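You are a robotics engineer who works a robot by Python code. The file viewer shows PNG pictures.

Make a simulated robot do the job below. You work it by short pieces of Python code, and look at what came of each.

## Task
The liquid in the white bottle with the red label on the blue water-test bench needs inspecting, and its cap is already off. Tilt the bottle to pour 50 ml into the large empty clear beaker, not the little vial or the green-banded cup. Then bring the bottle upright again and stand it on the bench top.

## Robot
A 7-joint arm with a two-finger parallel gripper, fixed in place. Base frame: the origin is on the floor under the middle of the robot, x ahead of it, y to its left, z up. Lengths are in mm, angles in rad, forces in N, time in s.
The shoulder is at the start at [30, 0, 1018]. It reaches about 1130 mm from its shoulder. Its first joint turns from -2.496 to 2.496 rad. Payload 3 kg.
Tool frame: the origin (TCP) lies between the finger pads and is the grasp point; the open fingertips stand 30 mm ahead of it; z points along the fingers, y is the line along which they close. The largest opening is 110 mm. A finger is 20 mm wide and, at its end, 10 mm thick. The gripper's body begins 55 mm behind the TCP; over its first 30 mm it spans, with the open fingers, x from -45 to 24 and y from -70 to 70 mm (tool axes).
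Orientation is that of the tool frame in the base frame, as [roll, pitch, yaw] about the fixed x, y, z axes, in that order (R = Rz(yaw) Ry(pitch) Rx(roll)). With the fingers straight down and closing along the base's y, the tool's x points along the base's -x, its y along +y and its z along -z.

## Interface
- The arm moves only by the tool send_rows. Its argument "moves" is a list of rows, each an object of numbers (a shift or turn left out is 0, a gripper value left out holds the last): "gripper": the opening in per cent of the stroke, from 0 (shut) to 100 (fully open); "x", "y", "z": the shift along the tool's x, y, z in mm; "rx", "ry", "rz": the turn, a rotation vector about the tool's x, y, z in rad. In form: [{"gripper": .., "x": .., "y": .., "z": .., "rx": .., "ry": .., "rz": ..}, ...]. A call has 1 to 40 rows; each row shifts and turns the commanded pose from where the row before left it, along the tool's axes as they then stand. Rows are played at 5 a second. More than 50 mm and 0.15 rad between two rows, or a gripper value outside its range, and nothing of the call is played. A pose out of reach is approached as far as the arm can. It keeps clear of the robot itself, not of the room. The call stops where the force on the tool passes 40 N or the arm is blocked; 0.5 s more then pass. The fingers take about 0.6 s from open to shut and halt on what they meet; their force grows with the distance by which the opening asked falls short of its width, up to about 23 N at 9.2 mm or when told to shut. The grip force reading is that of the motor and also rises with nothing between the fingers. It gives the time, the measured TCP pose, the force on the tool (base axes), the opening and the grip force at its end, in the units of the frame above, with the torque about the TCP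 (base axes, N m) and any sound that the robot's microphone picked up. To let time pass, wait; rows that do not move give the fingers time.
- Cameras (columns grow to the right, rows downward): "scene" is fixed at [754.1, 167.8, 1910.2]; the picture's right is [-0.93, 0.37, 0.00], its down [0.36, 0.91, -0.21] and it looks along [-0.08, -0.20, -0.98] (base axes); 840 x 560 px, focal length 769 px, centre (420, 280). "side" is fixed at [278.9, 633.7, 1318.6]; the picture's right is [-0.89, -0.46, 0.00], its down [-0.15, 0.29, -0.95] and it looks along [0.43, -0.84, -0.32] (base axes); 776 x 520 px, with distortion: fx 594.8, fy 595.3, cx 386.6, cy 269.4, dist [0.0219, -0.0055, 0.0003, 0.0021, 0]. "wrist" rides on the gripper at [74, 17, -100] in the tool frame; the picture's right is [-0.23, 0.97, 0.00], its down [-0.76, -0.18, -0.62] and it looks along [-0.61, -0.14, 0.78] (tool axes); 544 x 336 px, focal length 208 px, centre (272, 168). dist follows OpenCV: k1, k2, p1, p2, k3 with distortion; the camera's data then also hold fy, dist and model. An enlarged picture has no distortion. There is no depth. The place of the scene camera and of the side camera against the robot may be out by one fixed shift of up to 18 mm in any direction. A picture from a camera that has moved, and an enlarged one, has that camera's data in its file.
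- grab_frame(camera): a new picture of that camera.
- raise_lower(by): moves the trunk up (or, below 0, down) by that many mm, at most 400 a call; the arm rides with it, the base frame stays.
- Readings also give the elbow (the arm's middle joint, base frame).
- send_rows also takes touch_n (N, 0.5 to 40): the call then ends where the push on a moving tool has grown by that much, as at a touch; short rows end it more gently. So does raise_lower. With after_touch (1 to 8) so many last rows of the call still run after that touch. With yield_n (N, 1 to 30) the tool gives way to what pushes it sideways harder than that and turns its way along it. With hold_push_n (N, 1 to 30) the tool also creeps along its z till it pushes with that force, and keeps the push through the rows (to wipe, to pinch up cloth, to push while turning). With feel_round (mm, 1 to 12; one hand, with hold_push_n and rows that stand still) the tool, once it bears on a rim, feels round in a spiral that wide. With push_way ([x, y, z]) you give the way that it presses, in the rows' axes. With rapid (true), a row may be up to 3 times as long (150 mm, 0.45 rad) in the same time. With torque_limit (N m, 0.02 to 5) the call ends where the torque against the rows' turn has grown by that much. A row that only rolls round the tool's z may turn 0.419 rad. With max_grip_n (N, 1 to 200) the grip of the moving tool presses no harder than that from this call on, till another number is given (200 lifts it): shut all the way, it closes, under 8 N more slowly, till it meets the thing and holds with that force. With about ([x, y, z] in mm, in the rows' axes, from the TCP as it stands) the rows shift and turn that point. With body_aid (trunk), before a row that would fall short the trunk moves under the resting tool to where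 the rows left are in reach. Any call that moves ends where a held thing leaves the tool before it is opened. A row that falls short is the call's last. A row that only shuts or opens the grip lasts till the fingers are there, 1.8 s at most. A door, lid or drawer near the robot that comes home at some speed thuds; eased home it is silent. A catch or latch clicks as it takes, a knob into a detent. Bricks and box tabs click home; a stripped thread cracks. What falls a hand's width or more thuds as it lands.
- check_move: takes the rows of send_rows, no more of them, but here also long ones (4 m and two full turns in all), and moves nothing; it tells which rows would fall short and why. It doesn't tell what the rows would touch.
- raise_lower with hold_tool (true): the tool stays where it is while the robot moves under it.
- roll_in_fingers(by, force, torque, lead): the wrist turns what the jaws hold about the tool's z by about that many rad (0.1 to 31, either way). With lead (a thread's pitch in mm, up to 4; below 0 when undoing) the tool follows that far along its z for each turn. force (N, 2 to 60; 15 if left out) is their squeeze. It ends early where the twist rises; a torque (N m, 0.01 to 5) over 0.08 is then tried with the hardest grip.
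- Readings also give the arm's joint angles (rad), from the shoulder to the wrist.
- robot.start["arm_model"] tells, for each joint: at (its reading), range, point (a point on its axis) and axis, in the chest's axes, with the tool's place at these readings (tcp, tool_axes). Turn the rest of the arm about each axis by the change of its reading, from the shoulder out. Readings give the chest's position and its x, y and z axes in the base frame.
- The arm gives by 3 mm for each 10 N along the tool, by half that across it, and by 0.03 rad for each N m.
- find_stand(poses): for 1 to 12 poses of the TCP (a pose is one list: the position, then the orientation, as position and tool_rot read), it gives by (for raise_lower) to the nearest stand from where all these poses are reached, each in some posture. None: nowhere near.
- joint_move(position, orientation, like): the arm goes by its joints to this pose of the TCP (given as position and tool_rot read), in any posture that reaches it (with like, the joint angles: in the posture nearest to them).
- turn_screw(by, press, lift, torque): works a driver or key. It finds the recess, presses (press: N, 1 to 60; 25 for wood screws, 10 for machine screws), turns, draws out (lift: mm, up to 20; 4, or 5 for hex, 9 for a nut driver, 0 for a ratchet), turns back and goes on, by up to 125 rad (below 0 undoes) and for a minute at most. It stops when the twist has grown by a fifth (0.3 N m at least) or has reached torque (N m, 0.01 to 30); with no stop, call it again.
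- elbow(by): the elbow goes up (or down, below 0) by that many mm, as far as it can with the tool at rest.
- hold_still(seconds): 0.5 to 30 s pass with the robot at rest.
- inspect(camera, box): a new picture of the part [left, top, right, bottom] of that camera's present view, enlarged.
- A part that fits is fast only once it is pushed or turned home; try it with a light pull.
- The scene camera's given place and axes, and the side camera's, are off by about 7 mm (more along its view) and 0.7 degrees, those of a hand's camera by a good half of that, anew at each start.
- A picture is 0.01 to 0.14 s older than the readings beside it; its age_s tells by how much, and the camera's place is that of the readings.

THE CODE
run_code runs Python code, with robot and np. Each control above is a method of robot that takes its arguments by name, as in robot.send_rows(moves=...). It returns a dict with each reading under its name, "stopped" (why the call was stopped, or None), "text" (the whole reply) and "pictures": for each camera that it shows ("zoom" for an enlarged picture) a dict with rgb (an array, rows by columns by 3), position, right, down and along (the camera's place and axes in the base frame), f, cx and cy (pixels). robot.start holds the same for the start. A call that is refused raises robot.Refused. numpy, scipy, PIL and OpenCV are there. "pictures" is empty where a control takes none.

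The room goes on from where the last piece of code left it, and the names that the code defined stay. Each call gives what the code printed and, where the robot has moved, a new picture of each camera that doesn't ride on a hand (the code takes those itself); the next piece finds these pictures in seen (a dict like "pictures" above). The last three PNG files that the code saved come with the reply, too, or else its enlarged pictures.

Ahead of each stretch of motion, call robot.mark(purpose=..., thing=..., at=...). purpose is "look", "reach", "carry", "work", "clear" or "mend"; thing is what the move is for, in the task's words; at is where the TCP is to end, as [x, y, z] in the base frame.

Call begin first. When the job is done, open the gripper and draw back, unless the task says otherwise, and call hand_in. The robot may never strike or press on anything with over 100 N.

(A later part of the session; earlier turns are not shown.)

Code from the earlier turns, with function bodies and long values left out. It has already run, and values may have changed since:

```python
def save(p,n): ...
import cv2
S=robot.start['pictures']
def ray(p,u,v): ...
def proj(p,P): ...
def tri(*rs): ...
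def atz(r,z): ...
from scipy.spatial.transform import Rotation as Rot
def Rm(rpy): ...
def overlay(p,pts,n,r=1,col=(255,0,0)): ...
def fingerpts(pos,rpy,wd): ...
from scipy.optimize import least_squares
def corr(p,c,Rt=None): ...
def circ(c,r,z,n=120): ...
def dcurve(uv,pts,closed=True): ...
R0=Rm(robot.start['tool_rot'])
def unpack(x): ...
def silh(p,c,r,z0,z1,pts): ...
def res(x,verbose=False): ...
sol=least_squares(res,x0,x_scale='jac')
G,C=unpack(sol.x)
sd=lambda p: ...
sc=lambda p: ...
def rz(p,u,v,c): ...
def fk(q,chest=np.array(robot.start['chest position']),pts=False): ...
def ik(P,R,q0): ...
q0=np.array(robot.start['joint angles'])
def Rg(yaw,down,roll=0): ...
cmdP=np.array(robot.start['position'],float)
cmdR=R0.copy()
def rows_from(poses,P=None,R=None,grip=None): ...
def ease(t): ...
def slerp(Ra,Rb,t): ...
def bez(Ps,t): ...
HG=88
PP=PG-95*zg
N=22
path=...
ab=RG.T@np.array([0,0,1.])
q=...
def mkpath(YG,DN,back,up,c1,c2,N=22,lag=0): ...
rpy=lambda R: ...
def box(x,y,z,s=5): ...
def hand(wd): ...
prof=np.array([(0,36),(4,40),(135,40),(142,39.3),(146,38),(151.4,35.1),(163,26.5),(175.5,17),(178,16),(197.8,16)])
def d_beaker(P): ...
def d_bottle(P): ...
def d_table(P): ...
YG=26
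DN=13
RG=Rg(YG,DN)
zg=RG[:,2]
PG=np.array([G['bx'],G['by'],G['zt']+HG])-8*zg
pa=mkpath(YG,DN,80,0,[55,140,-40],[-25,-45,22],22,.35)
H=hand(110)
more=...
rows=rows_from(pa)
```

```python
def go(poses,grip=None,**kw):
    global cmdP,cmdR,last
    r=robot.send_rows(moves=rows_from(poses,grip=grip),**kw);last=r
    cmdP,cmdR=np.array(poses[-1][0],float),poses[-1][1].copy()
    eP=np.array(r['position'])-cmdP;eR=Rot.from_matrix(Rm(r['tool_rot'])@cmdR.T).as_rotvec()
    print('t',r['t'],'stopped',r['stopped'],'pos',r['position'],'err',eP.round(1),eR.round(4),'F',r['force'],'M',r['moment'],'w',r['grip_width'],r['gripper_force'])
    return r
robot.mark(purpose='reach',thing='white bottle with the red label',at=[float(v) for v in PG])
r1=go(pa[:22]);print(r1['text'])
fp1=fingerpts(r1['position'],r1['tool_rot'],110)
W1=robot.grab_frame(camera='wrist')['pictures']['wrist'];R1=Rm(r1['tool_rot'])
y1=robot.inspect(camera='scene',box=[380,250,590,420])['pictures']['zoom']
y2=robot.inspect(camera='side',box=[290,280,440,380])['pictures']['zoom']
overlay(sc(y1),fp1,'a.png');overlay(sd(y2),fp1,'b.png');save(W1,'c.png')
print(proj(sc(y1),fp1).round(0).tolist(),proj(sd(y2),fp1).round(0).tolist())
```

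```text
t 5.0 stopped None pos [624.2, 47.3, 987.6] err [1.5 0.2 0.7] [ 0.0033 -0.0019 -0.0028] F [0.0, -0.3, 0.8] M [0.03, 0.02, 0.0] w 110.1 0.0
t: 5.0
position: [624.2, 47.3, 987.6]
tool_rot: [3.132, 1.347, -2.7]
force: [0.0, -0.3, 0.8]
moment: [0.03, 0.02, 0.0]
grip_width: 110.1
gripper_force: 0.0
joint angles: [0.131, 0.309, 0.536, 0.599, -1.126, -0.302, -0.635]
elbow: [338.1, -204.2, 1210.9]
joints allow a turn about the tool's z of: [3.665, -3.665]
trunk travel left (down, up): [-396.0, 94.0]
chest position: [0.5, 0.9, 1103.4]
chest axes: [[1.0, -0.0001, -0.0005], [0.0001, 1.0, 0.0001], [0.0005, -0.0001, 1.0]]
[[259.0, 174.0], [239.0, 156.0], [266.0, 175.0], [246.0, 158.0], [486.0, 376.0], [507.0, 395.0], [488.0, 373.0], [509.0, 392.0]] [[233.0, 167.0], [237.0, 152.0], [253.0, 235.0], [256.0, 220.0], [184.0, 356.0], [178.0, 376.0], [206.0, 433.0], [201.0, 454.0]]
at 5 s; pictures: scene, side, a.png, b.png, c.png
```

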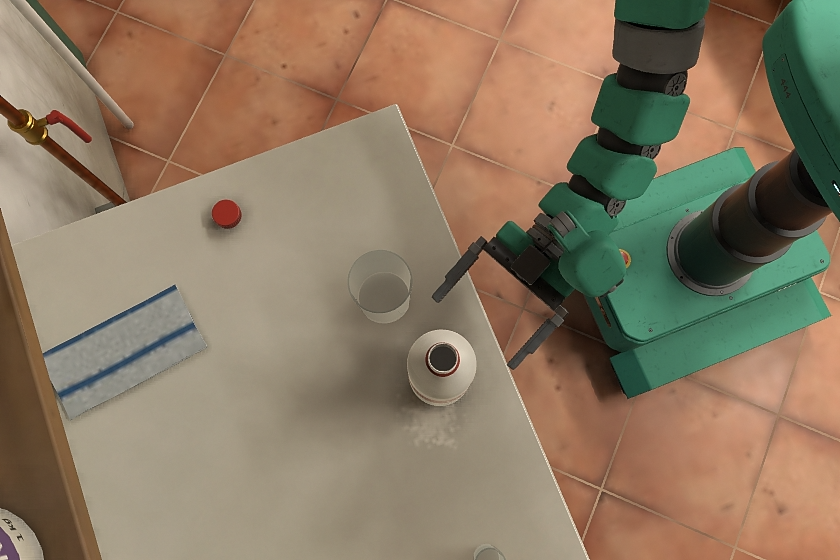

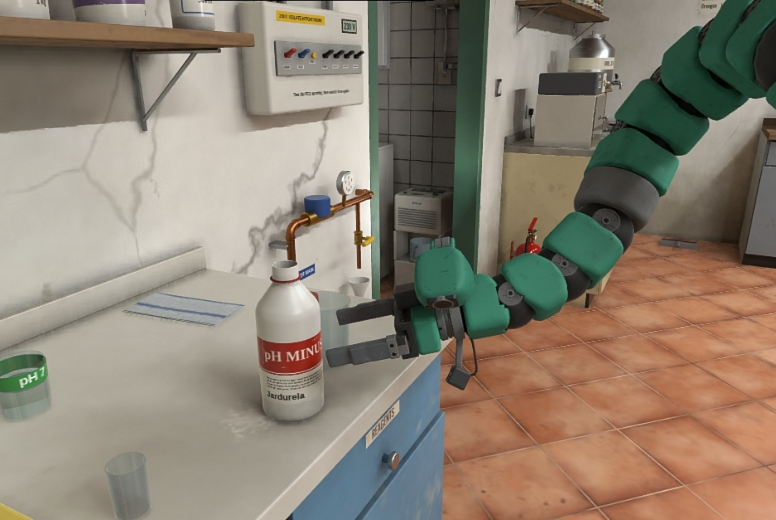

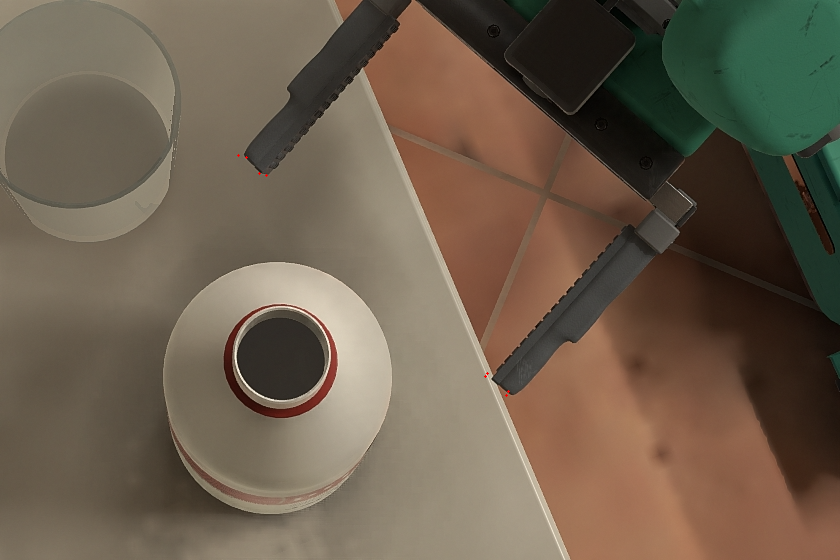

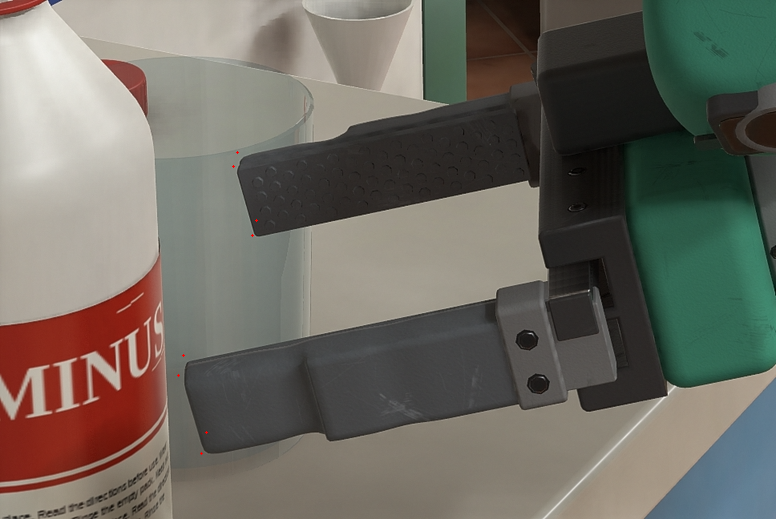

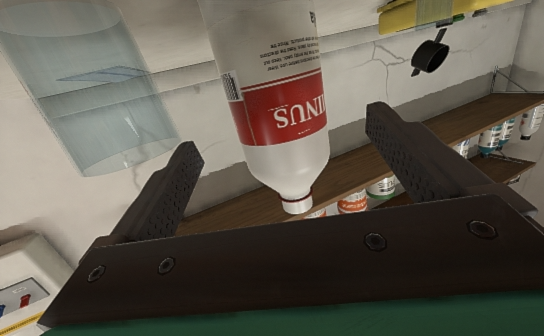

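```python
def ex1(g,C):
    a=(proj(corr(y1,C['scene']),fp1[[0,1,4,5]])-np.array([[263,173],[243,154],[492,379],[512,396]])).ravel()/2.5
    b=(proj(corr(y2,C['side']),fp1[[0,2,5,7]])-np.array([[236,170],[255,237],[183,369],[202,453]])).ravel()/3.5
    c=silh(corr(W1,C['wrist'],R1),(g['bx'],g['by']),g['bR'],0,0,[(198,5),(239,135),(315,10),(328,135)])/0.7
    return np.r_[a,b,c]
extra=[ex1]
xs=sol.x.copy();xs[16]=0
sol=least_squares(lambda x:np.r_[res(x),x[16]],xs,x_scale='jac')
res(sol.x,True);G,C=unpack(sol.x)
sdv=np.sqrt(np.abs(np.diag(np.linalg.pinv(sol.jac.T@sol.jac))))
print({k:(round(float(v),1),round(float(s),1)) for (k,v),s in zip(G.items(),sdv)});print(C)
y3=robot.inspect(camera='wrist',box=[0,0,220,190])['pictures']['zoom'];save(y3,'a.png')
h=robot.hold_still(seconds=2);print(h['text']);tare=h
```

```text
prior [ 0.6 -0.3 -0.1 -1.3  0.  -0.2 -0.5  0.6 -0.9  0.3 -0.5 -0.4 -1.3 -1.5
  2.8  1.7 -0.5  0.4  0.1  0.4 -1. ]
fing [ 0.2 -0.1 -0.  -0.1  0.6  0.3 -0.4  0.5]
fing2 [-0.1  0.   0.1 -0.2]
mouth_s [-0.4 -0.4  0.5  1. ]
mouth_d [-0.6  0.1 -0.4 -0.4]
sil_d [-0.9 -0.   0.1  0.  -0.1 -1. ]
bot_d [-0.4  0.1 -0.4]
bot_s [-0.4]
bot_w [1.1 0.3 0.2]
sil_w [0.9 0.8 0.7 0.9]
krim_s [-0.2 -0.   0.2 -0.5]
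krimi_s [ 0.1 -0.1  0.1 -0.1]
krim_d [ 0.4 -0.2  0.6  0.8  0.8]
kbot_s [ 0.3  0.1 -0. ]
kboti_s [-0.5  0.6  0.3 -0.1]
kbot_d [ 0.4 -0.4 -0.4]
kboti_d [ 0.5 -0.3 -0.7]
corner [ 0.2 -0.1  0.4 -0.2  0.5  0.9]
cloth [-0.2  0.2  0.1 -0.2  0.4  0.4 -0.3  0. ]
x0 [ 0.1  0.5 -0.1  0.9 -0.6 -1.1 -0.2 -0.4 -0.2 -1.1 -0.2 -0.6 -0.6  1.5
  0.5 -0.2  1.  -0.2  1.2 -0.3]
{'zt': (878.1, 0.8), 'bx': (701.1, 0.4), 'by': (83.8, 0.5), 'bH': (198.0, 1.0), 'bR': (40.1, 0.2), 'nR': (15.9, 0.1), 'kx': (730.5, 0.4), 'ky': (-42.0, 0.5), 'kH': (100.8, 0.6), 'kR': (40.0, 0.2), 'kRi': (38.1, 0.2), 'kRb': (35.9, 0.3), 'kRbi': (33.7, 0.2), 'kb': (2.9, 0.6), 'ex': (610.9, 1.4), 'ey': (-300.2, 1.7), 'eyaw': (0.0, 1.0), 'c1x': (987.6, 1.6), 'c1y': (-163.1, 1.6), 'c2x': (974.6, 1.5), 'c2y': (-67.1, 1.5)}
{'scene': array([ 4.49519753e+00,  1.12786087e+00, -8.33905279e+00, -1.02086336e-02,
        1.15735320e-04, -1.30043535e-03]), 'side': array([-2.07319642e+00,  6.94948693e+00, -1.44687413e+01,  2.22802758e-03,
       -4.36657931e-03, -3.12500778e-03]), 'wrist': array([-4.02062256e+00, -4.37146987e+00,  8.42707540e+00,  8.67785424e-03,
       -2.64350311e-03,  1.89264263e-03])}
t: 7.0
position: [624.7, 47.2, 987.3]
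tool_rot: [3.133, 1.346, -2.699]
force: [-0.2, 0.2, -0.4]
mean force: [0.03, -0.18, -0.03]
moment: [-0.01, 0.03, -0.03]
grip_width: 110.1
gripper_force: 0.0
joint angles: [0.129, 0.309, 0.536, 0.599, -1.127, -0.3, -0.634]
elbow: [337.1, -202.7, 1215.2]
trunk travel left (down, up): [-396.0, 94.0]
chest position: [0.6, 1.0, 1103.3]
chest axes: [[1.0, -0.0001, -0.0005], [0.0001, 1.0, 0.0], [0.0005, 0.0, 1.0]]
at 7 s; pictures: scene, side, a.png
```

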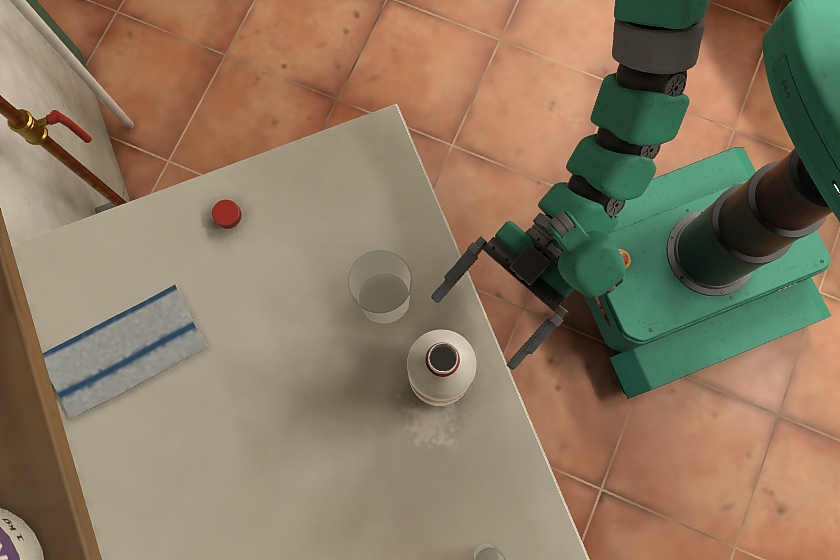

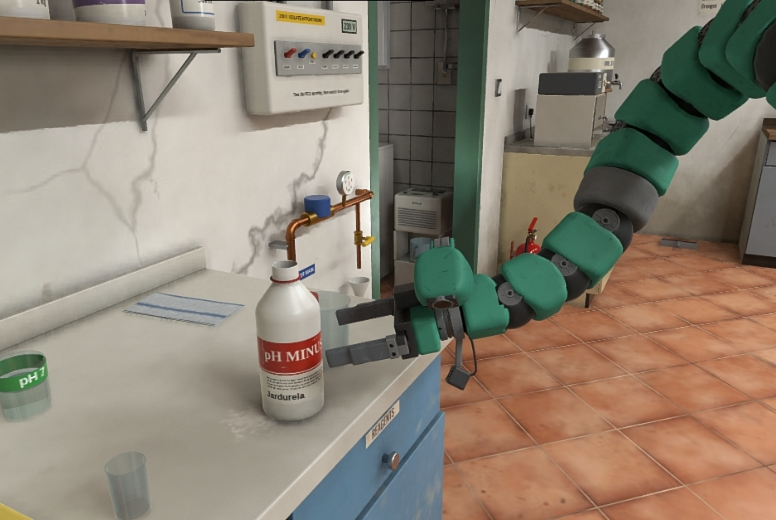

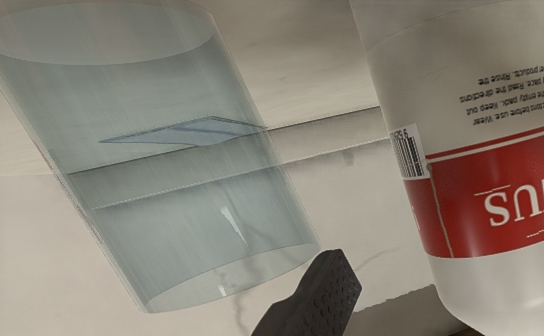

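```python
PG=np.array([G['bx'],G['by'],G['zt']+HG])-6*zg-np.array([1.2,0,0])
robot.mark(purpose='reach',thing='white bottle with the red label',at=[float(v) for v in PG])
P0=cmdP.copy();n=8
poses=[(P0+(PG-P0)*ease(i/n),RG) for i in range(1,n+1)]
r2=go(poses,grip=[100,100,100,97,94,91,91,91])
e=RG.T@(np.array([G['bx'],G['by'],G['zt']+HG])-np.array(r2['position']));print('axis in tool',e.round(1))
if r2['stopped'] is None and abs(e[1])<2.5 and 2<e[2]<11:
    r3=go([(PG,RG)],grip=[0]);print(r3['text'])
y1b=robot.inspect(camera='scene',box=[340,250,550,420])['pictures']['zoom']
y2b=robot.inspect(camera='side',box=[200,250,440,430])['pictures']['zoom']
bp=np.vstack([circ((G['bx'],G['by']),G['nR'],G['zt']+G['bH'],24),circ((G['bx'],G['by']),39,G['zt']+2.5,36)])
overlay(sc(y1b),bp,'a.png');overlay(sd(y2b),bp,'b.png')
W2=robot.grab_frame(camera='wrist')['pictures']['wrist'];save(W2,'c.png')
```

```text
t 9.6 stopped None pos [694.8, 80.4, 970.6] err [ 0.2 -0.8  3.1] [-0.0012 -0.0029 -0.0045] F [-0.6, 0.4, 0.2] M [0.0, -0.01, -0.02] w 100.0 0.0
axis in tool [2.8 0.3 8. ]
t 11.2 stopped None pos [694.9, 80.6, 970.2] err [ 0.3 -0.6  2.7] [-0.0025 -0.0013 -0.0025] F [0.4, -1.6, -0.4] M [0.03, -0.06, -0.01] w 79.0 22.9
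t: 11.2
position: [694.9, 80.6, 970.2]
tool_rot: [-3.129, 1.344, -2.678]
force: [0.4, -1.6, -0.4]
mean force: [-0.07, -0.24, 0.03]
moment: [0.03, -0.06, -0.01]
grip_width: 79.0
gripper_force: 22.9
joint angles: [-0.138, 0.321, 0.492, 0.517, -1.016, -0.316, -0.363]
elbow: [404.0, -130.1, 1221.0]
joints allow a turn about the tool's z of: [3.316, -3.665]
trunk travel left (down, up): [-396.0, 94.0]
chest position: [1.6, -0.3, 1099.7]
chest axes: [[1.0, 0.0, -0.0008], [0.0, 1.0, 0.0], [0.0008, 0.0, 1.0]]
at 11 s; pictures: scene, side, a.png, b.png, c.png
```

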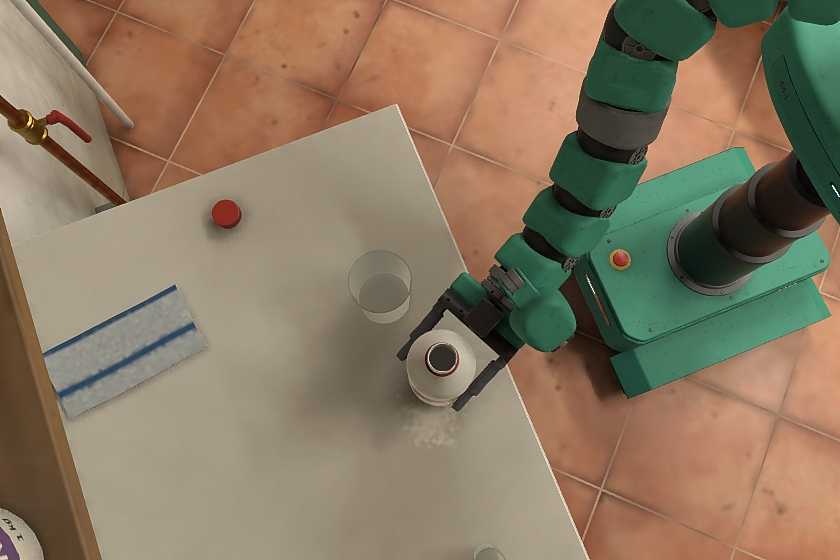

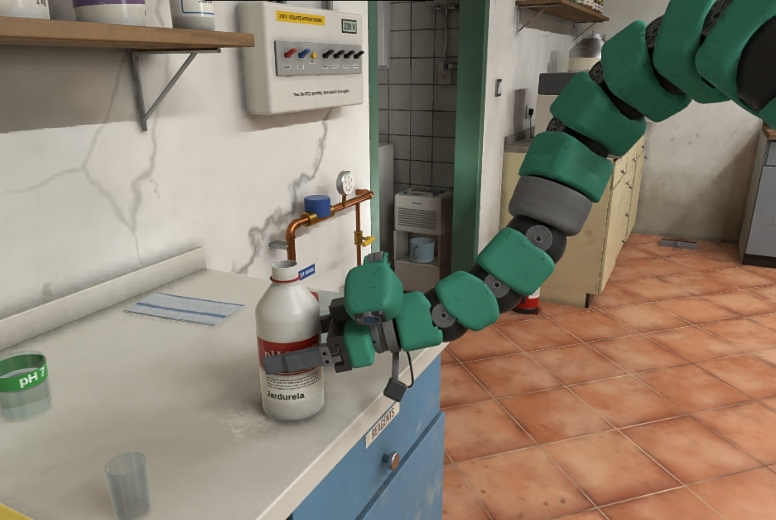

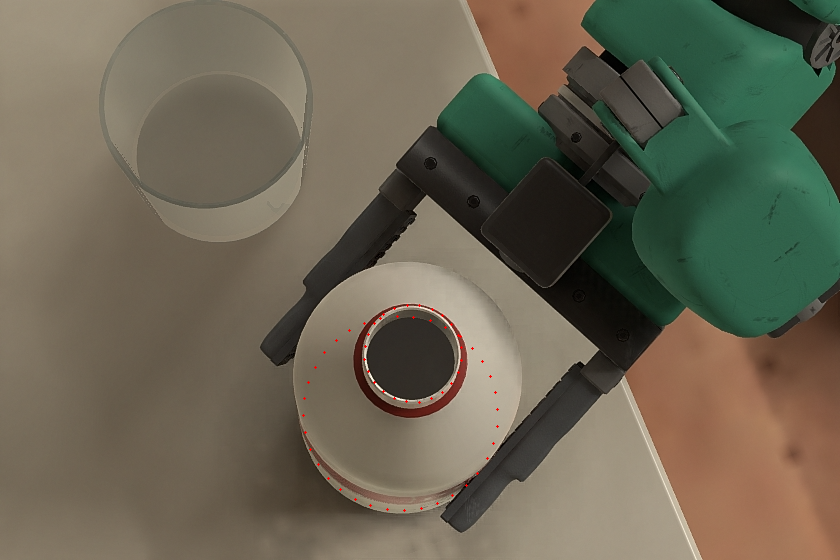

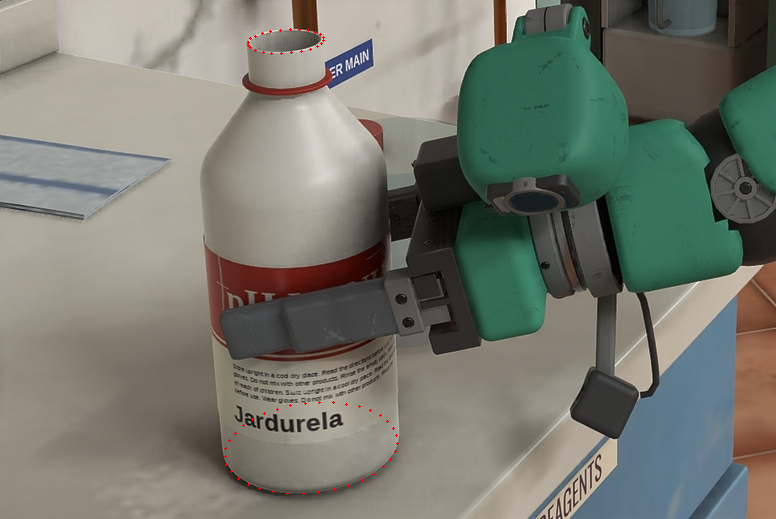

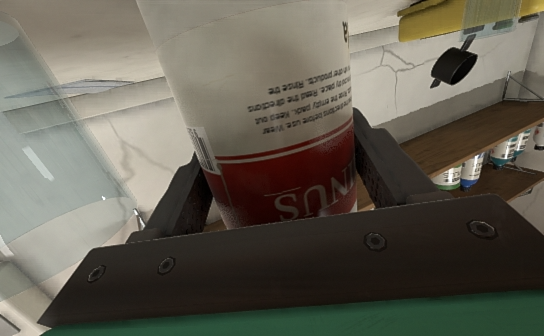

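```python
Pg=np.array(r3['position']);Rgm=Rm(r3['tool_rot'])
B0=np.array([G['bx']+0.4,G['by']-0.3,G['zt']])
ob=Rgm.T@(B0-Pg);ab=Rgm.T@np.array([0,0,1.]);print(ob,ab)
# liquid model
gs=1.5
V=np.stack(np.meshgrid(np.arange(-39.75,40,gs),np.arange(-39.75,40,gs),np.arange(2.75,198,gs)),-1).reshape(-1,3)
V=V[np.hypot(V[:,0],V[:,1])<np.interp(V[:,2],prof[:,0],prof[:,1])-1.3]
def cap(th):
    t=np.radians(th);h=V[:,2]*np.cos(t)-V[:,0]*np.sin(t);return (h<198*np.cos(t)-14.8*np.sin(t)).sum()*gs**3/1000
print([(t,round(cap(t))) for t in(0,20,30,40,45,50,55,60,62,64,66,68,70,72,74,76,78,80,82,85,88,90,95,100)])
zz=np.r_[np.arange(0,198,4),181,198]
BS=np.vstack([circ((0,0),19 if z==181 else np.interp(z,prof[:,0],prof[:,1]),z,48) for z in zz])
BT=(BS+B0-Pg)@Rgm
H=hand(79)
K=np.array([G['kx'],G['ky'],G['zt']+G['kH']])
def lipof(P,R):
    a=R@ab;m=P+R@ob+198*a;d=np.array([0,0,-1.])+a[2]*a;d/=np.linalg.norm(d)+1e-9
    return m+15.9*d,np.degrees(np.arccos(np.clip(a[2],-1,1))),a
def pourpose(yaw,roll,back,up):
    R=Rg(yaw,DN,roll);l,th,a=lipof(np.zeros(3),R);u=np.r_[a[:2]/np.linalg.norm(a[:2]),0]
    return K-back*u+[0,0,up]-l,R
def visible(P,R,cam):
    m=np.zeros(cam['rgb'].shape[:2],np.uint8)
    for i in range(len(zz)-3):
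        cv2.fillConvexPoly(m,cv2.convexHull(proj(cam,BT[i*48:(i+2)*48]@R.T+P).round().astype(np.int32)),1)
    for u,v in proj(cam,H@R.T+P): cv2.circle(m,(int(u),int(v)),3,1,-1)
    uv=proj(cam,circ(K,34,G['zt']+16,60)).round().astype(int)
    return 1-m[uv[:,1],uv[:,0]].mean()
for yaw in(26,50,60,70,80):
  for roll,up in((50,55),(60,40),(70,24),(80,20),(90,20)):
    P,R=pourpose(yaw,roll,16,up);Q=H@R.T+P;Bq=BT@R.T+P
    print(yaw,roll,round(lipof(P,R)[1],1),P.round(0),'hand',round(d_beaker(Q)),round(d_table(Q)),'bottle',round(d_beaker(Bq)),round(d_table(Bq)),'vis',round(visible(P,R,sd(S['side'])),2),round(visible(P,R,sc(S['scene'])),2))
```

```text
[ 8.80990329e+01 -3.93746164e-02  2.76986110e+01] [-0.97439176 -0.00283147 -0.22483922]
[(0, 764), (20, 760), (30, 758), (40, 756), (45, 751), (50, 743), (55, 729), (60, 709), (62, 698), (64, 686), (66, 672), (68, 654), (70, 633), (72, 608), (74, 576), (76, 535), (78, 489), (80, 440), (82, 389), (85, 313), (88, 239), (90, 189), (95, 86), (100, 26)]
26 50 48.8 [687.  56. 977.] hand 22 44 bottle 3 10 vis 0.18 0.63
26 60 58.5 [687.  65. 978.] hand 29 42 bottle 6 19 vis 0.0 0.68
26 70 68.1 [688.  71. 979.] hand 37 42 bottle 4 30 vis 0.02 0.75
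26 80 77.7 [691.  75. 993.] hand 37 57 bottle 8 56 vis 0.02 0.75
26 90 87.3 [ 696.   76. 1012.] hand 37 78 bottle 13 87 vis 0.37 0.73
50 50 48.8 [651.  30. 977.] hand 22 44 bottle 3 10 vis 0.28 0.72
50 60 58.5 [647.  38. 978.] hand 29 42 bottle 6 19 vis 0.27 0.73
50 70 68.1 [646.  44. 979.] hand 37 43 bottle 4 30 vis 0.2 0.75
50 80 77.7 [647.  49. 993.] hand 37 59 bottle 8 56 vis 0.15 0.75
50 90 87.3 [ 651.   51. 1012.] hand 37 78 bottle 13 88 vis 0.0 0.7
60 50 48.8 [640.  15. 977.] hand 22 44 bottle 3 10 vis 0.53 0.77
60 60 58.5 [635.  22. 978.] hand 29 42 bottle 6 22 vis 0.53 0.78
60 70 68.1 [632.  28. 979.] hand 37 44 bottle 4 37 vis 0.52 0.78
60 80 77.7 [633.  33. 993.] hand 37 59 bottle 8 62 vis 0.53 0.78
60 90 87.3 [ 636.   36. 1012.] hand 37 78 bottle 13 89 vis 0.6 0.75
70 50 48.8 [631.  -2. 977.] hand 22 44 bottle 3 14 vis 0.75 0.83
70 60 58.5 [625.   5. 978.] hand 29 42 bottle 6 31 vis 0.78 0.85
70 70 68.1 [621.  10. 979.] hand 37 43 bottle 4 45 vis 0.77 0.82
70 80 77.7 [621.  15. 993.] hand 37 59 bottle 8 67 vis 0.9 0.82
70 90 87.3 [ 624.   18. 1012.] hand 37 78 bottle 13 90 vis 1.0 0.8
80 50 48.8 [626. -19. 977.] hand 22 44 bottle 3 21 vis 1.0 0.9
80 60 58.5 [618. -14. 978.] hand 29 42 bottle 6 38 vis 1.0 0.88
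80 70 68.1 [614.  -9. 979.] hand 37 42 bottle 4 50 vis 1.0 0.87
80 80 77.7 [613.  -5. 993.] hand 37 59 bottle 8 70 vis 1.0 0.85
80 90 87.3 [ 6.150e+02 -1.000e+00  1.012e+03] hand 37 78 bottle 13 91 vis 1.0 0.85
at 11 s; pictures: none, as the robot has not moved
```

```python
Pp,Rp=pourpose(72,65,16,38)
robot.mark(purpose='carry',thing='white bottle with the red label',at=[float(v) for v in Pp])
P0=cmdP.copy();PL=P0+[-4,-2,36];n=6
r4=go([(bez([P0,P0+[0,0,22],PL],ease(i/n)),RG) for i in range(1,n+1)])
h1=robot.hold_still(seconds=2);print(h1['text'])
def bpts(r):
    R=Rm(r['tool_rot']);L=np.vstack([circ((0,0),15.9,198,24),circ((0,0),39,2.5,36)])
    return (L+B0-Pg)@Rgm@R.T+np.array(r['position'])
y1b=robot.inspect(camera='scene',box=[340,250,550,420])['pictures']['zoom']
y2b=robot.inspect(camera='side',box=[200,220,440,420])['pictures']['zoom']
overlay(sc(y1b),bpts(h1),'a.png');overlay(sd(y2b),bpts(h1),'b.png')
```

```text
t 12.9 stopped None pos [693.0, 78.7, 1006.0] err [ 2.4 -0.5  2.5] [-0.0026  0.0009 -0.0016] F [-0.5, -0.8, -4.5] M [-0.01, 0.02, 0.01] w 79.0 23.3
t: 14.9
position: [693.1, 78.6, 1005.9]
tool_rot: [-3.135, 1.341, -2.685]
force: [0.4, 0.7, -4.8]
mean force: [0.02, 0.16, -4.52]
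moment: [0.0, 0.04, -0.02]
grip_width: 79.0
gripper_force: 23.0
joint angles: [-0.113, 0.288, 0.515, 0.529, -1.004, -0.286, -0.415]
elbow: [387.3, -139.7, 1245.5]
trunk travel left (down, up): [-396.0, 94.0]
chest position: [-0.7, 1.1, 1100.0]
chest axes: [[1.0, 0.0, -0.0009], [0.0, 1.0, 0.0], [0.0009, 0.0, 1.0]]
at 15 s; pictures: scene, side, a.png, b.png
```

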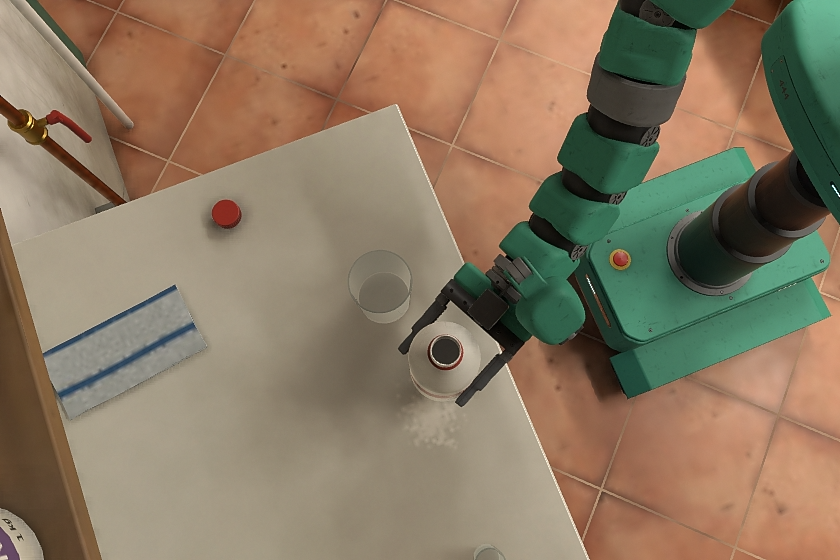

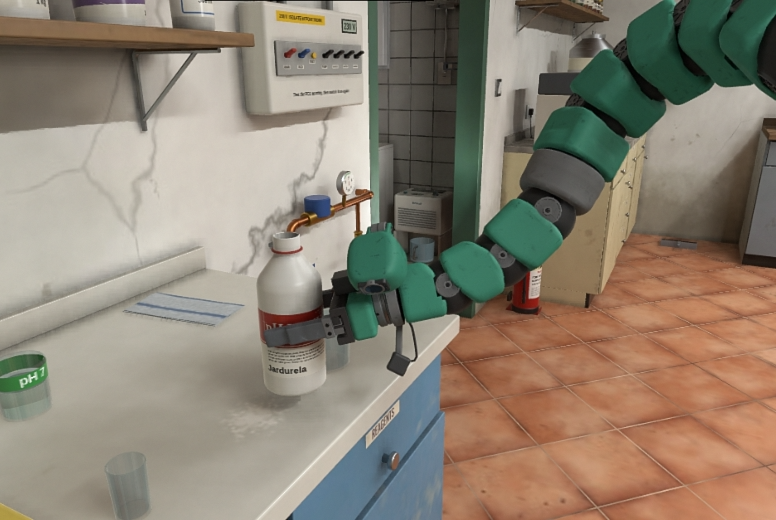

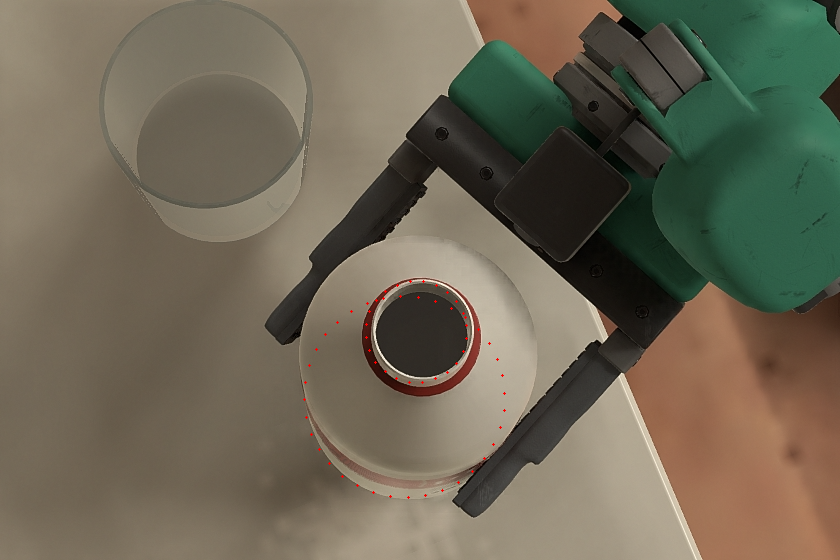

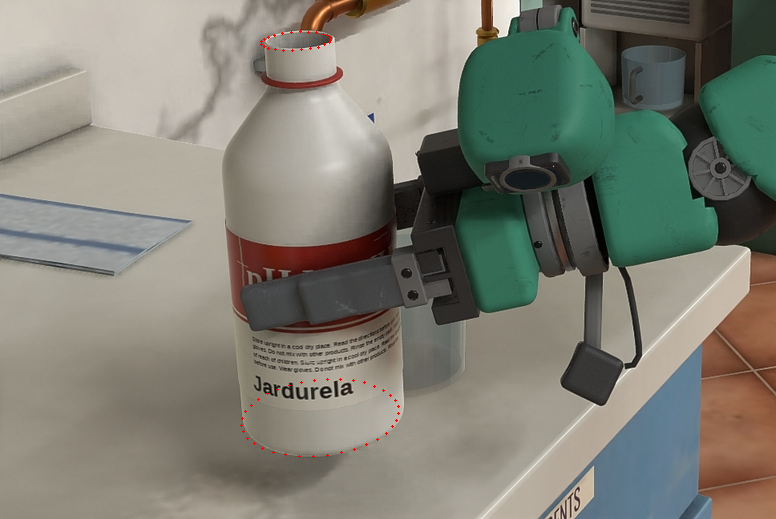

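```python
YP=72
def UP(roll): return float(np.interp(roll,[50,60,70,76,82,100],[64,46,31,25,21,18]))
def PPose(roll): return pourpose(YP,roll,16,UP(roll))
Pe,Re=PPose(50);Ps=cmdP.copy();n=20
carry=[]
for i in range(1,n+1):
    s=ease(i/n)
    carry.append((bez([Ps,Ps+[-35,-12,8],Pe+[-8,30,22],Pe],s),Rg(YG+(YP-YG)*s,DN,50*s**1.6)))
for P,R in carry+[PPose(r) for r in(55,60,65,70,75,80,85,90)]:
    Q=H@R.T+P;Bq=BT@R.T+P;l,th,a=lipof(P,R)
    print(round(th,1),P.round(0),'lip',(l-K).round(0),'hand',round(d_beaker(Q)),round(d_table(Q)),'bottle',round(d_beaker(Bq)),round(d_table(Bq)))
print(robot.check_move(moves=rows_from(carry+[PPose(r) for r in(55,60,65,70,75,80,85,90,95,100)]))['text'])
```

```text
0.2 [ 690.   79. 1004.] lip [-26. 110. 131.] hand 33 57 bottle 49 33
0.3 [ 688.   78. 1004.] lip [-28. 109. 131.] hand 33 58 bottle 49 34
0.7 [ 684.   77. 1005.] lip [-31. 107. 132.] hand 34 59 bottle 49 34
1.5 [ 680.   75. 1006.] lip [-35. 104. 132.] hand 34 61 bottle 49 34
2.7 [ 674.   72. 1006.] lip [-39. 100. 133.] hand 35 63 bottle 49 35
4.4 [ 669.   68. 1007.] lip [-42.  94. 132.] hand 35 66 bottle 49 34
6.6 [ 662.   63. 1007.] lip [-45.  87. 132.] hand 34 69 bottle 48 34
9.3 [ 656.   57. 1007.] lip [-47.  79. 130.] hand 33 73 bottle 48 32
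12.6 [ 650.   51. 1007.] lip [-48.  70. 128.] hand 33 76 bottle 47 31
16.2 [ 644.   44. 1006.] lip [-48.  60. 124.] hand 32 80 bottle 46 29
20.2 [ 639.   37. 1004.] lip [-47.  51. 119.] hand 30 84 bottle 44 27
24.5 [ 635.   29. 1003.] lip [-44.  42. 113.] hand 27 87 bottle 41 25
28.8 [ 632.   22. 1000.] lip [-40.  33. 106.] hand 25 81 bottle 37 24
33.1 [630.  16. 998.] lip [-35.  26.  98.] hand 24 74 bottle 33 22
37.2 [629.  10. 995.] lip [-31.  20.  90.] hand 24 69 bottle 27 21
41.0 [629.   5. 992.] lip [-26.  15.  82.] hand 24 63 bottle 22 21
44.2 [629.   1. 990.] lip [-21.  11.  75.] hand 22 59 bottle 17 21
46.6 [629.  -3. 988.] lip [-18.   9.  69.] hand 21 56 bottle 12 22
48.2 [630.  -4. 986.] lip [-15.   7.  65.] hand 22 54 bottle 9 22
48.8 [630.  -5. 986.] lip [-15.   7.  64.] hand 22 53 bottle 8 22
53.6 [626.  -2. 985.] lip [-15.   7.  55.] hand 25 50 bottle 8 30
58.5 [623.   1. 984.] lip [-14.   7.  46.] hand 29 48 bottle 8 38
63.3 [621.   4. 985.] lip [-14.   7.  38.] hand 33 48 bottle 8 46
68.1 [620.   6. 986.] lip [-14.   7.  31.] hand 37 50 bottle 8 53
72.9 [619.   9. 990.] lip [-14.   7.  26.] hand 38 56 bottle 8 61
77.7 [619.  11. 996.] lip [-14.   8.  22.] hand 37 62 bottle 9 70
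82.5 [ 620.   13. 1003.] lip [-14.   8.  20.] hand 37 69 bottle 10 80
87.3 [ 622.   15. 1011.] lip [-14.   8.  20.] hand 37 77 bottle 12 90
every row is in reach
at 15 s; pictures: scene, side
```

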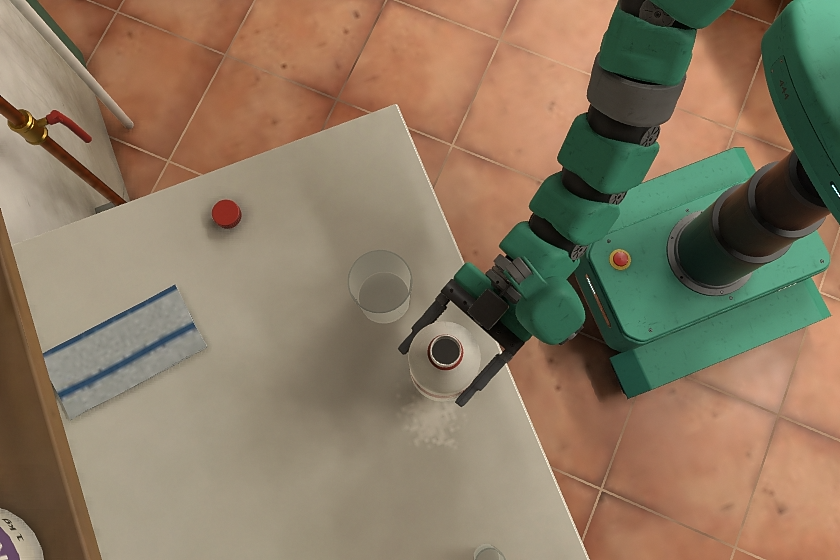

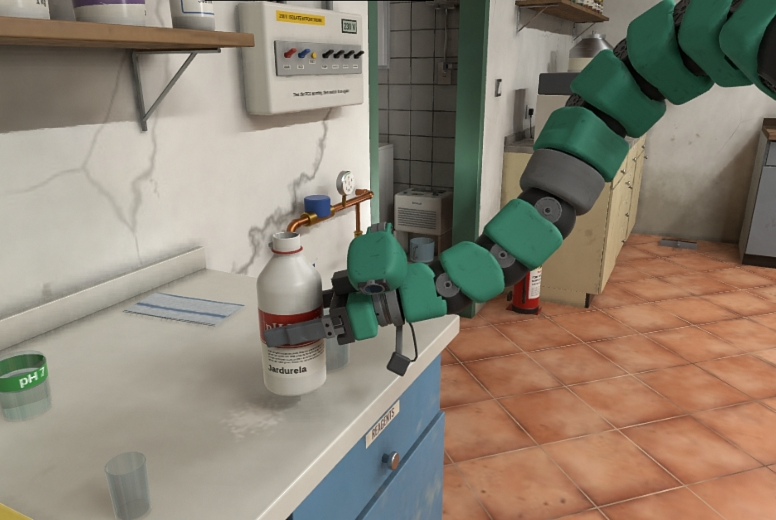

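```python
def UP(roll): return float(np.interp(roll,[50,60,70,76,82,100],[69,50,35,28,23,19]))
Pe,Re=PPose(50);Ps=cmdP.copy();n=20
carry=[]
for i in range(1,n+1):
    s=ease(i/n)
    carry.append((bez([Ps,Ps+[-35,-12,8],Pe+[-8,30,20],Pe],s),Rg(YG+(YP-YG)*s,DN,50*s**1.6)))
robot.mark(purpose='carry',thing='white bottle with the red label, to the large clear beaker',at=[float(v) for v in Pe])
r5=go(carry);print(r5['text']);roll=50
def state(r):
    P=np.array(r['position']);R=Rm(r['tool_rot']);l,th,a=lipof(P,R)
    return 'tilt %.2f lip %s clear %.1f'%(th,(l-K).round(1),d_beaker(BT@R.T+P))
print(state(r5))
BX=[262,290,392,377];BC=[315,240,455,333]
y1b=robot.inspect(camera='scene',box=[330,170,600,350])['pictures']['zoom']
y2b=robot.inspect(camera='side',box=[260,220,500,400])['pictures']['zoom']
rr=robot.inspect(camera='side',box=BX);ref=rr['pictures']['zoom'];print(rr['text'],rr.keys())
overlay(sc(y1b),bpts(r5),'a.png');overlay(sd(y2b),bpts(r5),'b.png');save(ref,'c.png')
```

```text
t 19.1 stopped None pos [631.4, -4.8, 992.6] err [1.4 0.3 1.7] [ 0.0011 -0.0003 -0.002 ] F [-0.1, -0.1, -4.1] M [-0.08, -0.07, -0.02] w 79.0 22.9
t: 19.1
position: [631.4, -4.8, 992.6]
tool_rot: [1.862, 0.677, 3.011]
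force: [-0.1, -0.1, -4.1]
moment: [-0.08, -0.07, -0.02]
grip_width: 79.0
gripper_force: 22.9
joint angles: [0.494, 0.372, -0.005, 0.375, -1.826, -0.487, 1.391]
elbow: [441.9, -218.2, 1256.7]
joints allow a turn about the tool's z of: [1.571, -4.538]
trunk travel left (down, up): [-396.0, 94.0]
chest position: [-0.6, 1.1, 1100.0]
chest axes: [[1.0, 0.0, -0.001], [0.0, 1.0, 0.0], [0.001, 0.0, 1.0]]
tilt 48.81 lip [-13.3   6.5  70.7] clear 12.3
5.97 times; it has an f, cx and cy of its own dict_keys(['stopped', 'text', '5.97 times; it has an f, cx and cy of its own', 'pictures'])
at 19 s; pictures: scene, side, a.png, b.png, c.png
```

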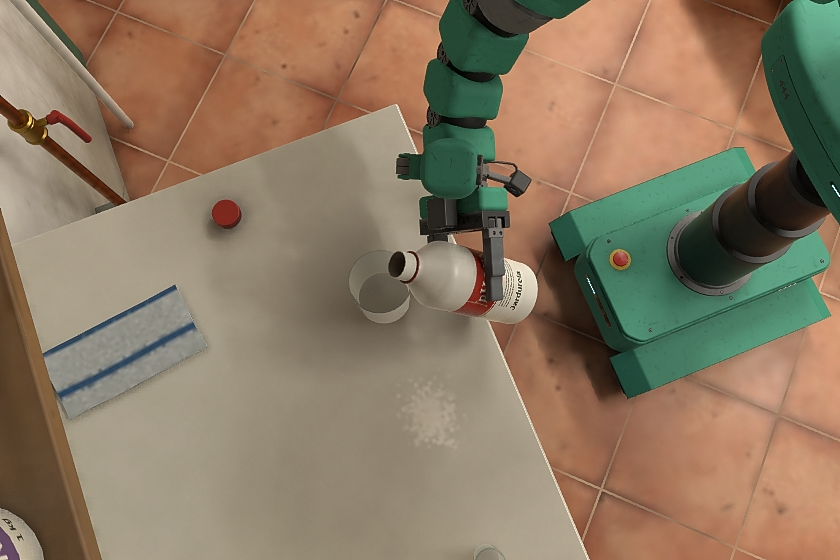

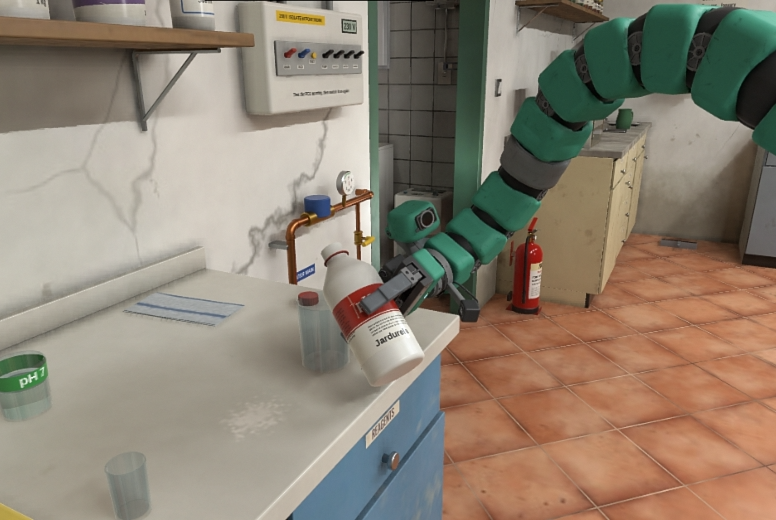

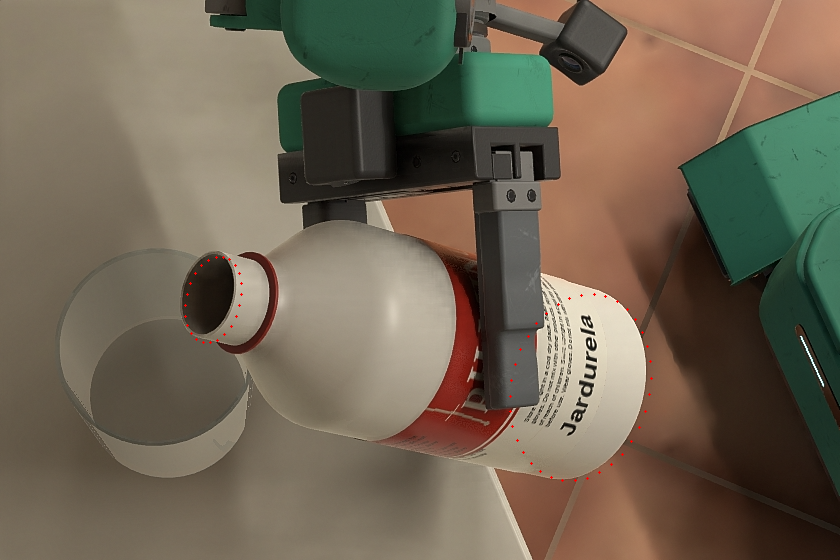

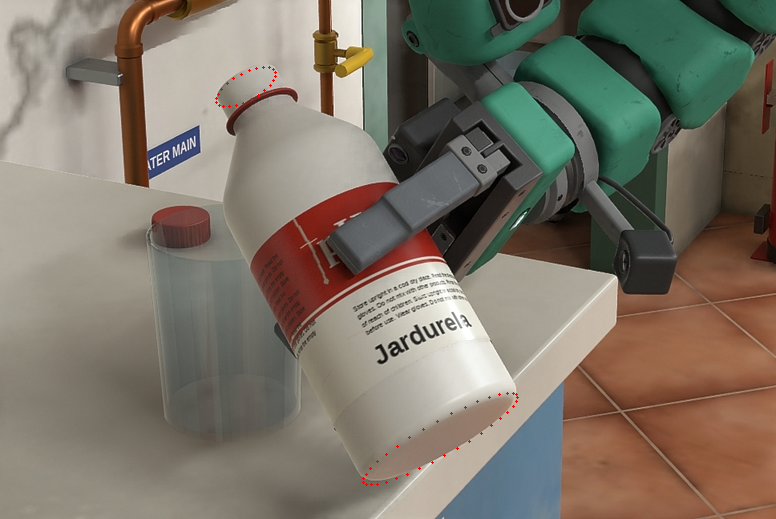

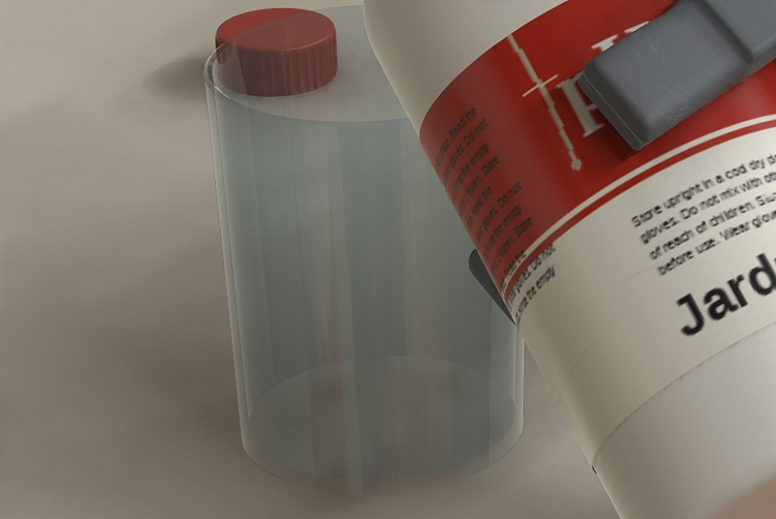

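```python
import time
def snap(): return robot.inspect(camera='side',box=BX)['pictures']['zoom']
def change(a,b):
    A=a['rgb'].astype(np.float32);B=b['rgb'].astype(np.float32)
    D=cv2.GaussianBlur(A-B,(0,0),1.5)[135:485,235:410];Hh=np.abs(D-cv2.GaussianBlur(D,(0,0),8)).max(2)
    return int((Hh>7).sum()),round(float(Hh.max()),1),round(float(np.abs(D[250:320,50:].mean((0,1))-D[100:180,50:].mean((0,1))).max()),1)
def tilt_to(r1,rate=8.):
    global roll
    n=max(1,int(round(abs(r1-roll)/rate*5)))
    r=go([PPose(roll+(r1-roll)*i/n) for i in range(1,n+1)]);roll=r1;print('   ',state(r));return r
robot.mark(purpose='work',thing='pour 50 ml from the white bottle into the large clear beaker',at=[float(v) for v in PPose(85)[0]])
prev=ref;frames=[]
for tgt in(56,61,65):
    r=tilt_to(tgt)
    z=snap();c=change(z,prev);print('   change',c);frames.append((roll,r['t'],z));prev=z
    if r['stopped']: break
    if c[0]>500 or c[2]>10:
        tilt_to(roll-4,20);break
save(frames[0][2],'a.png');save(z,'b.png')
yc=robot.inspect(camera='scene',box=BC)['pictures']['zoom'];save(yc,'c.png')
```

```text
t 20.1 stopped None pos [625.8, -1.1, 991.5] err [0.1 0.2 2.5] [ 0.0032  0.0017 -0.0032] F [0.4, -0.4, -4.3] M [-0.04, -0.09, 0.01] w 79.0 23.7
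    tilt 54.77 lip [-14.5   6.5  59.8] clear 11.8
   change (0, 4.2, 0.7)
t 21.0 stopped None pos [623.4, 1.2, 990.9] err [ 0.5 -0.4  2.6] [-0.0015  0.0023 -0.0005] F [-0.4, 0.2, -4.7] M [-0.05, -0.1, 0.02] w 79.0 22.8
    tilt 59.52 lip [-13.9   6.5  50.9] clear 10.6
   change (43, 15.7, 0.6)
t 21.9 stopped None pos [621.4, 3.0, 992.3] err [ 0.2 -0.8  3.1] [-0.002   0.0029  0.0009] F [-1.0, 0.4, -5.8] M [-0.09, -0.09, 0.0] w 79.0 23.2
    tilt 63.40 lip [-14.    6.4  45.4] clear 11.3
   change (147, 21.2, 0.2)
at 22 s; pictures: scene, side, a.png, b.png, c.png
```

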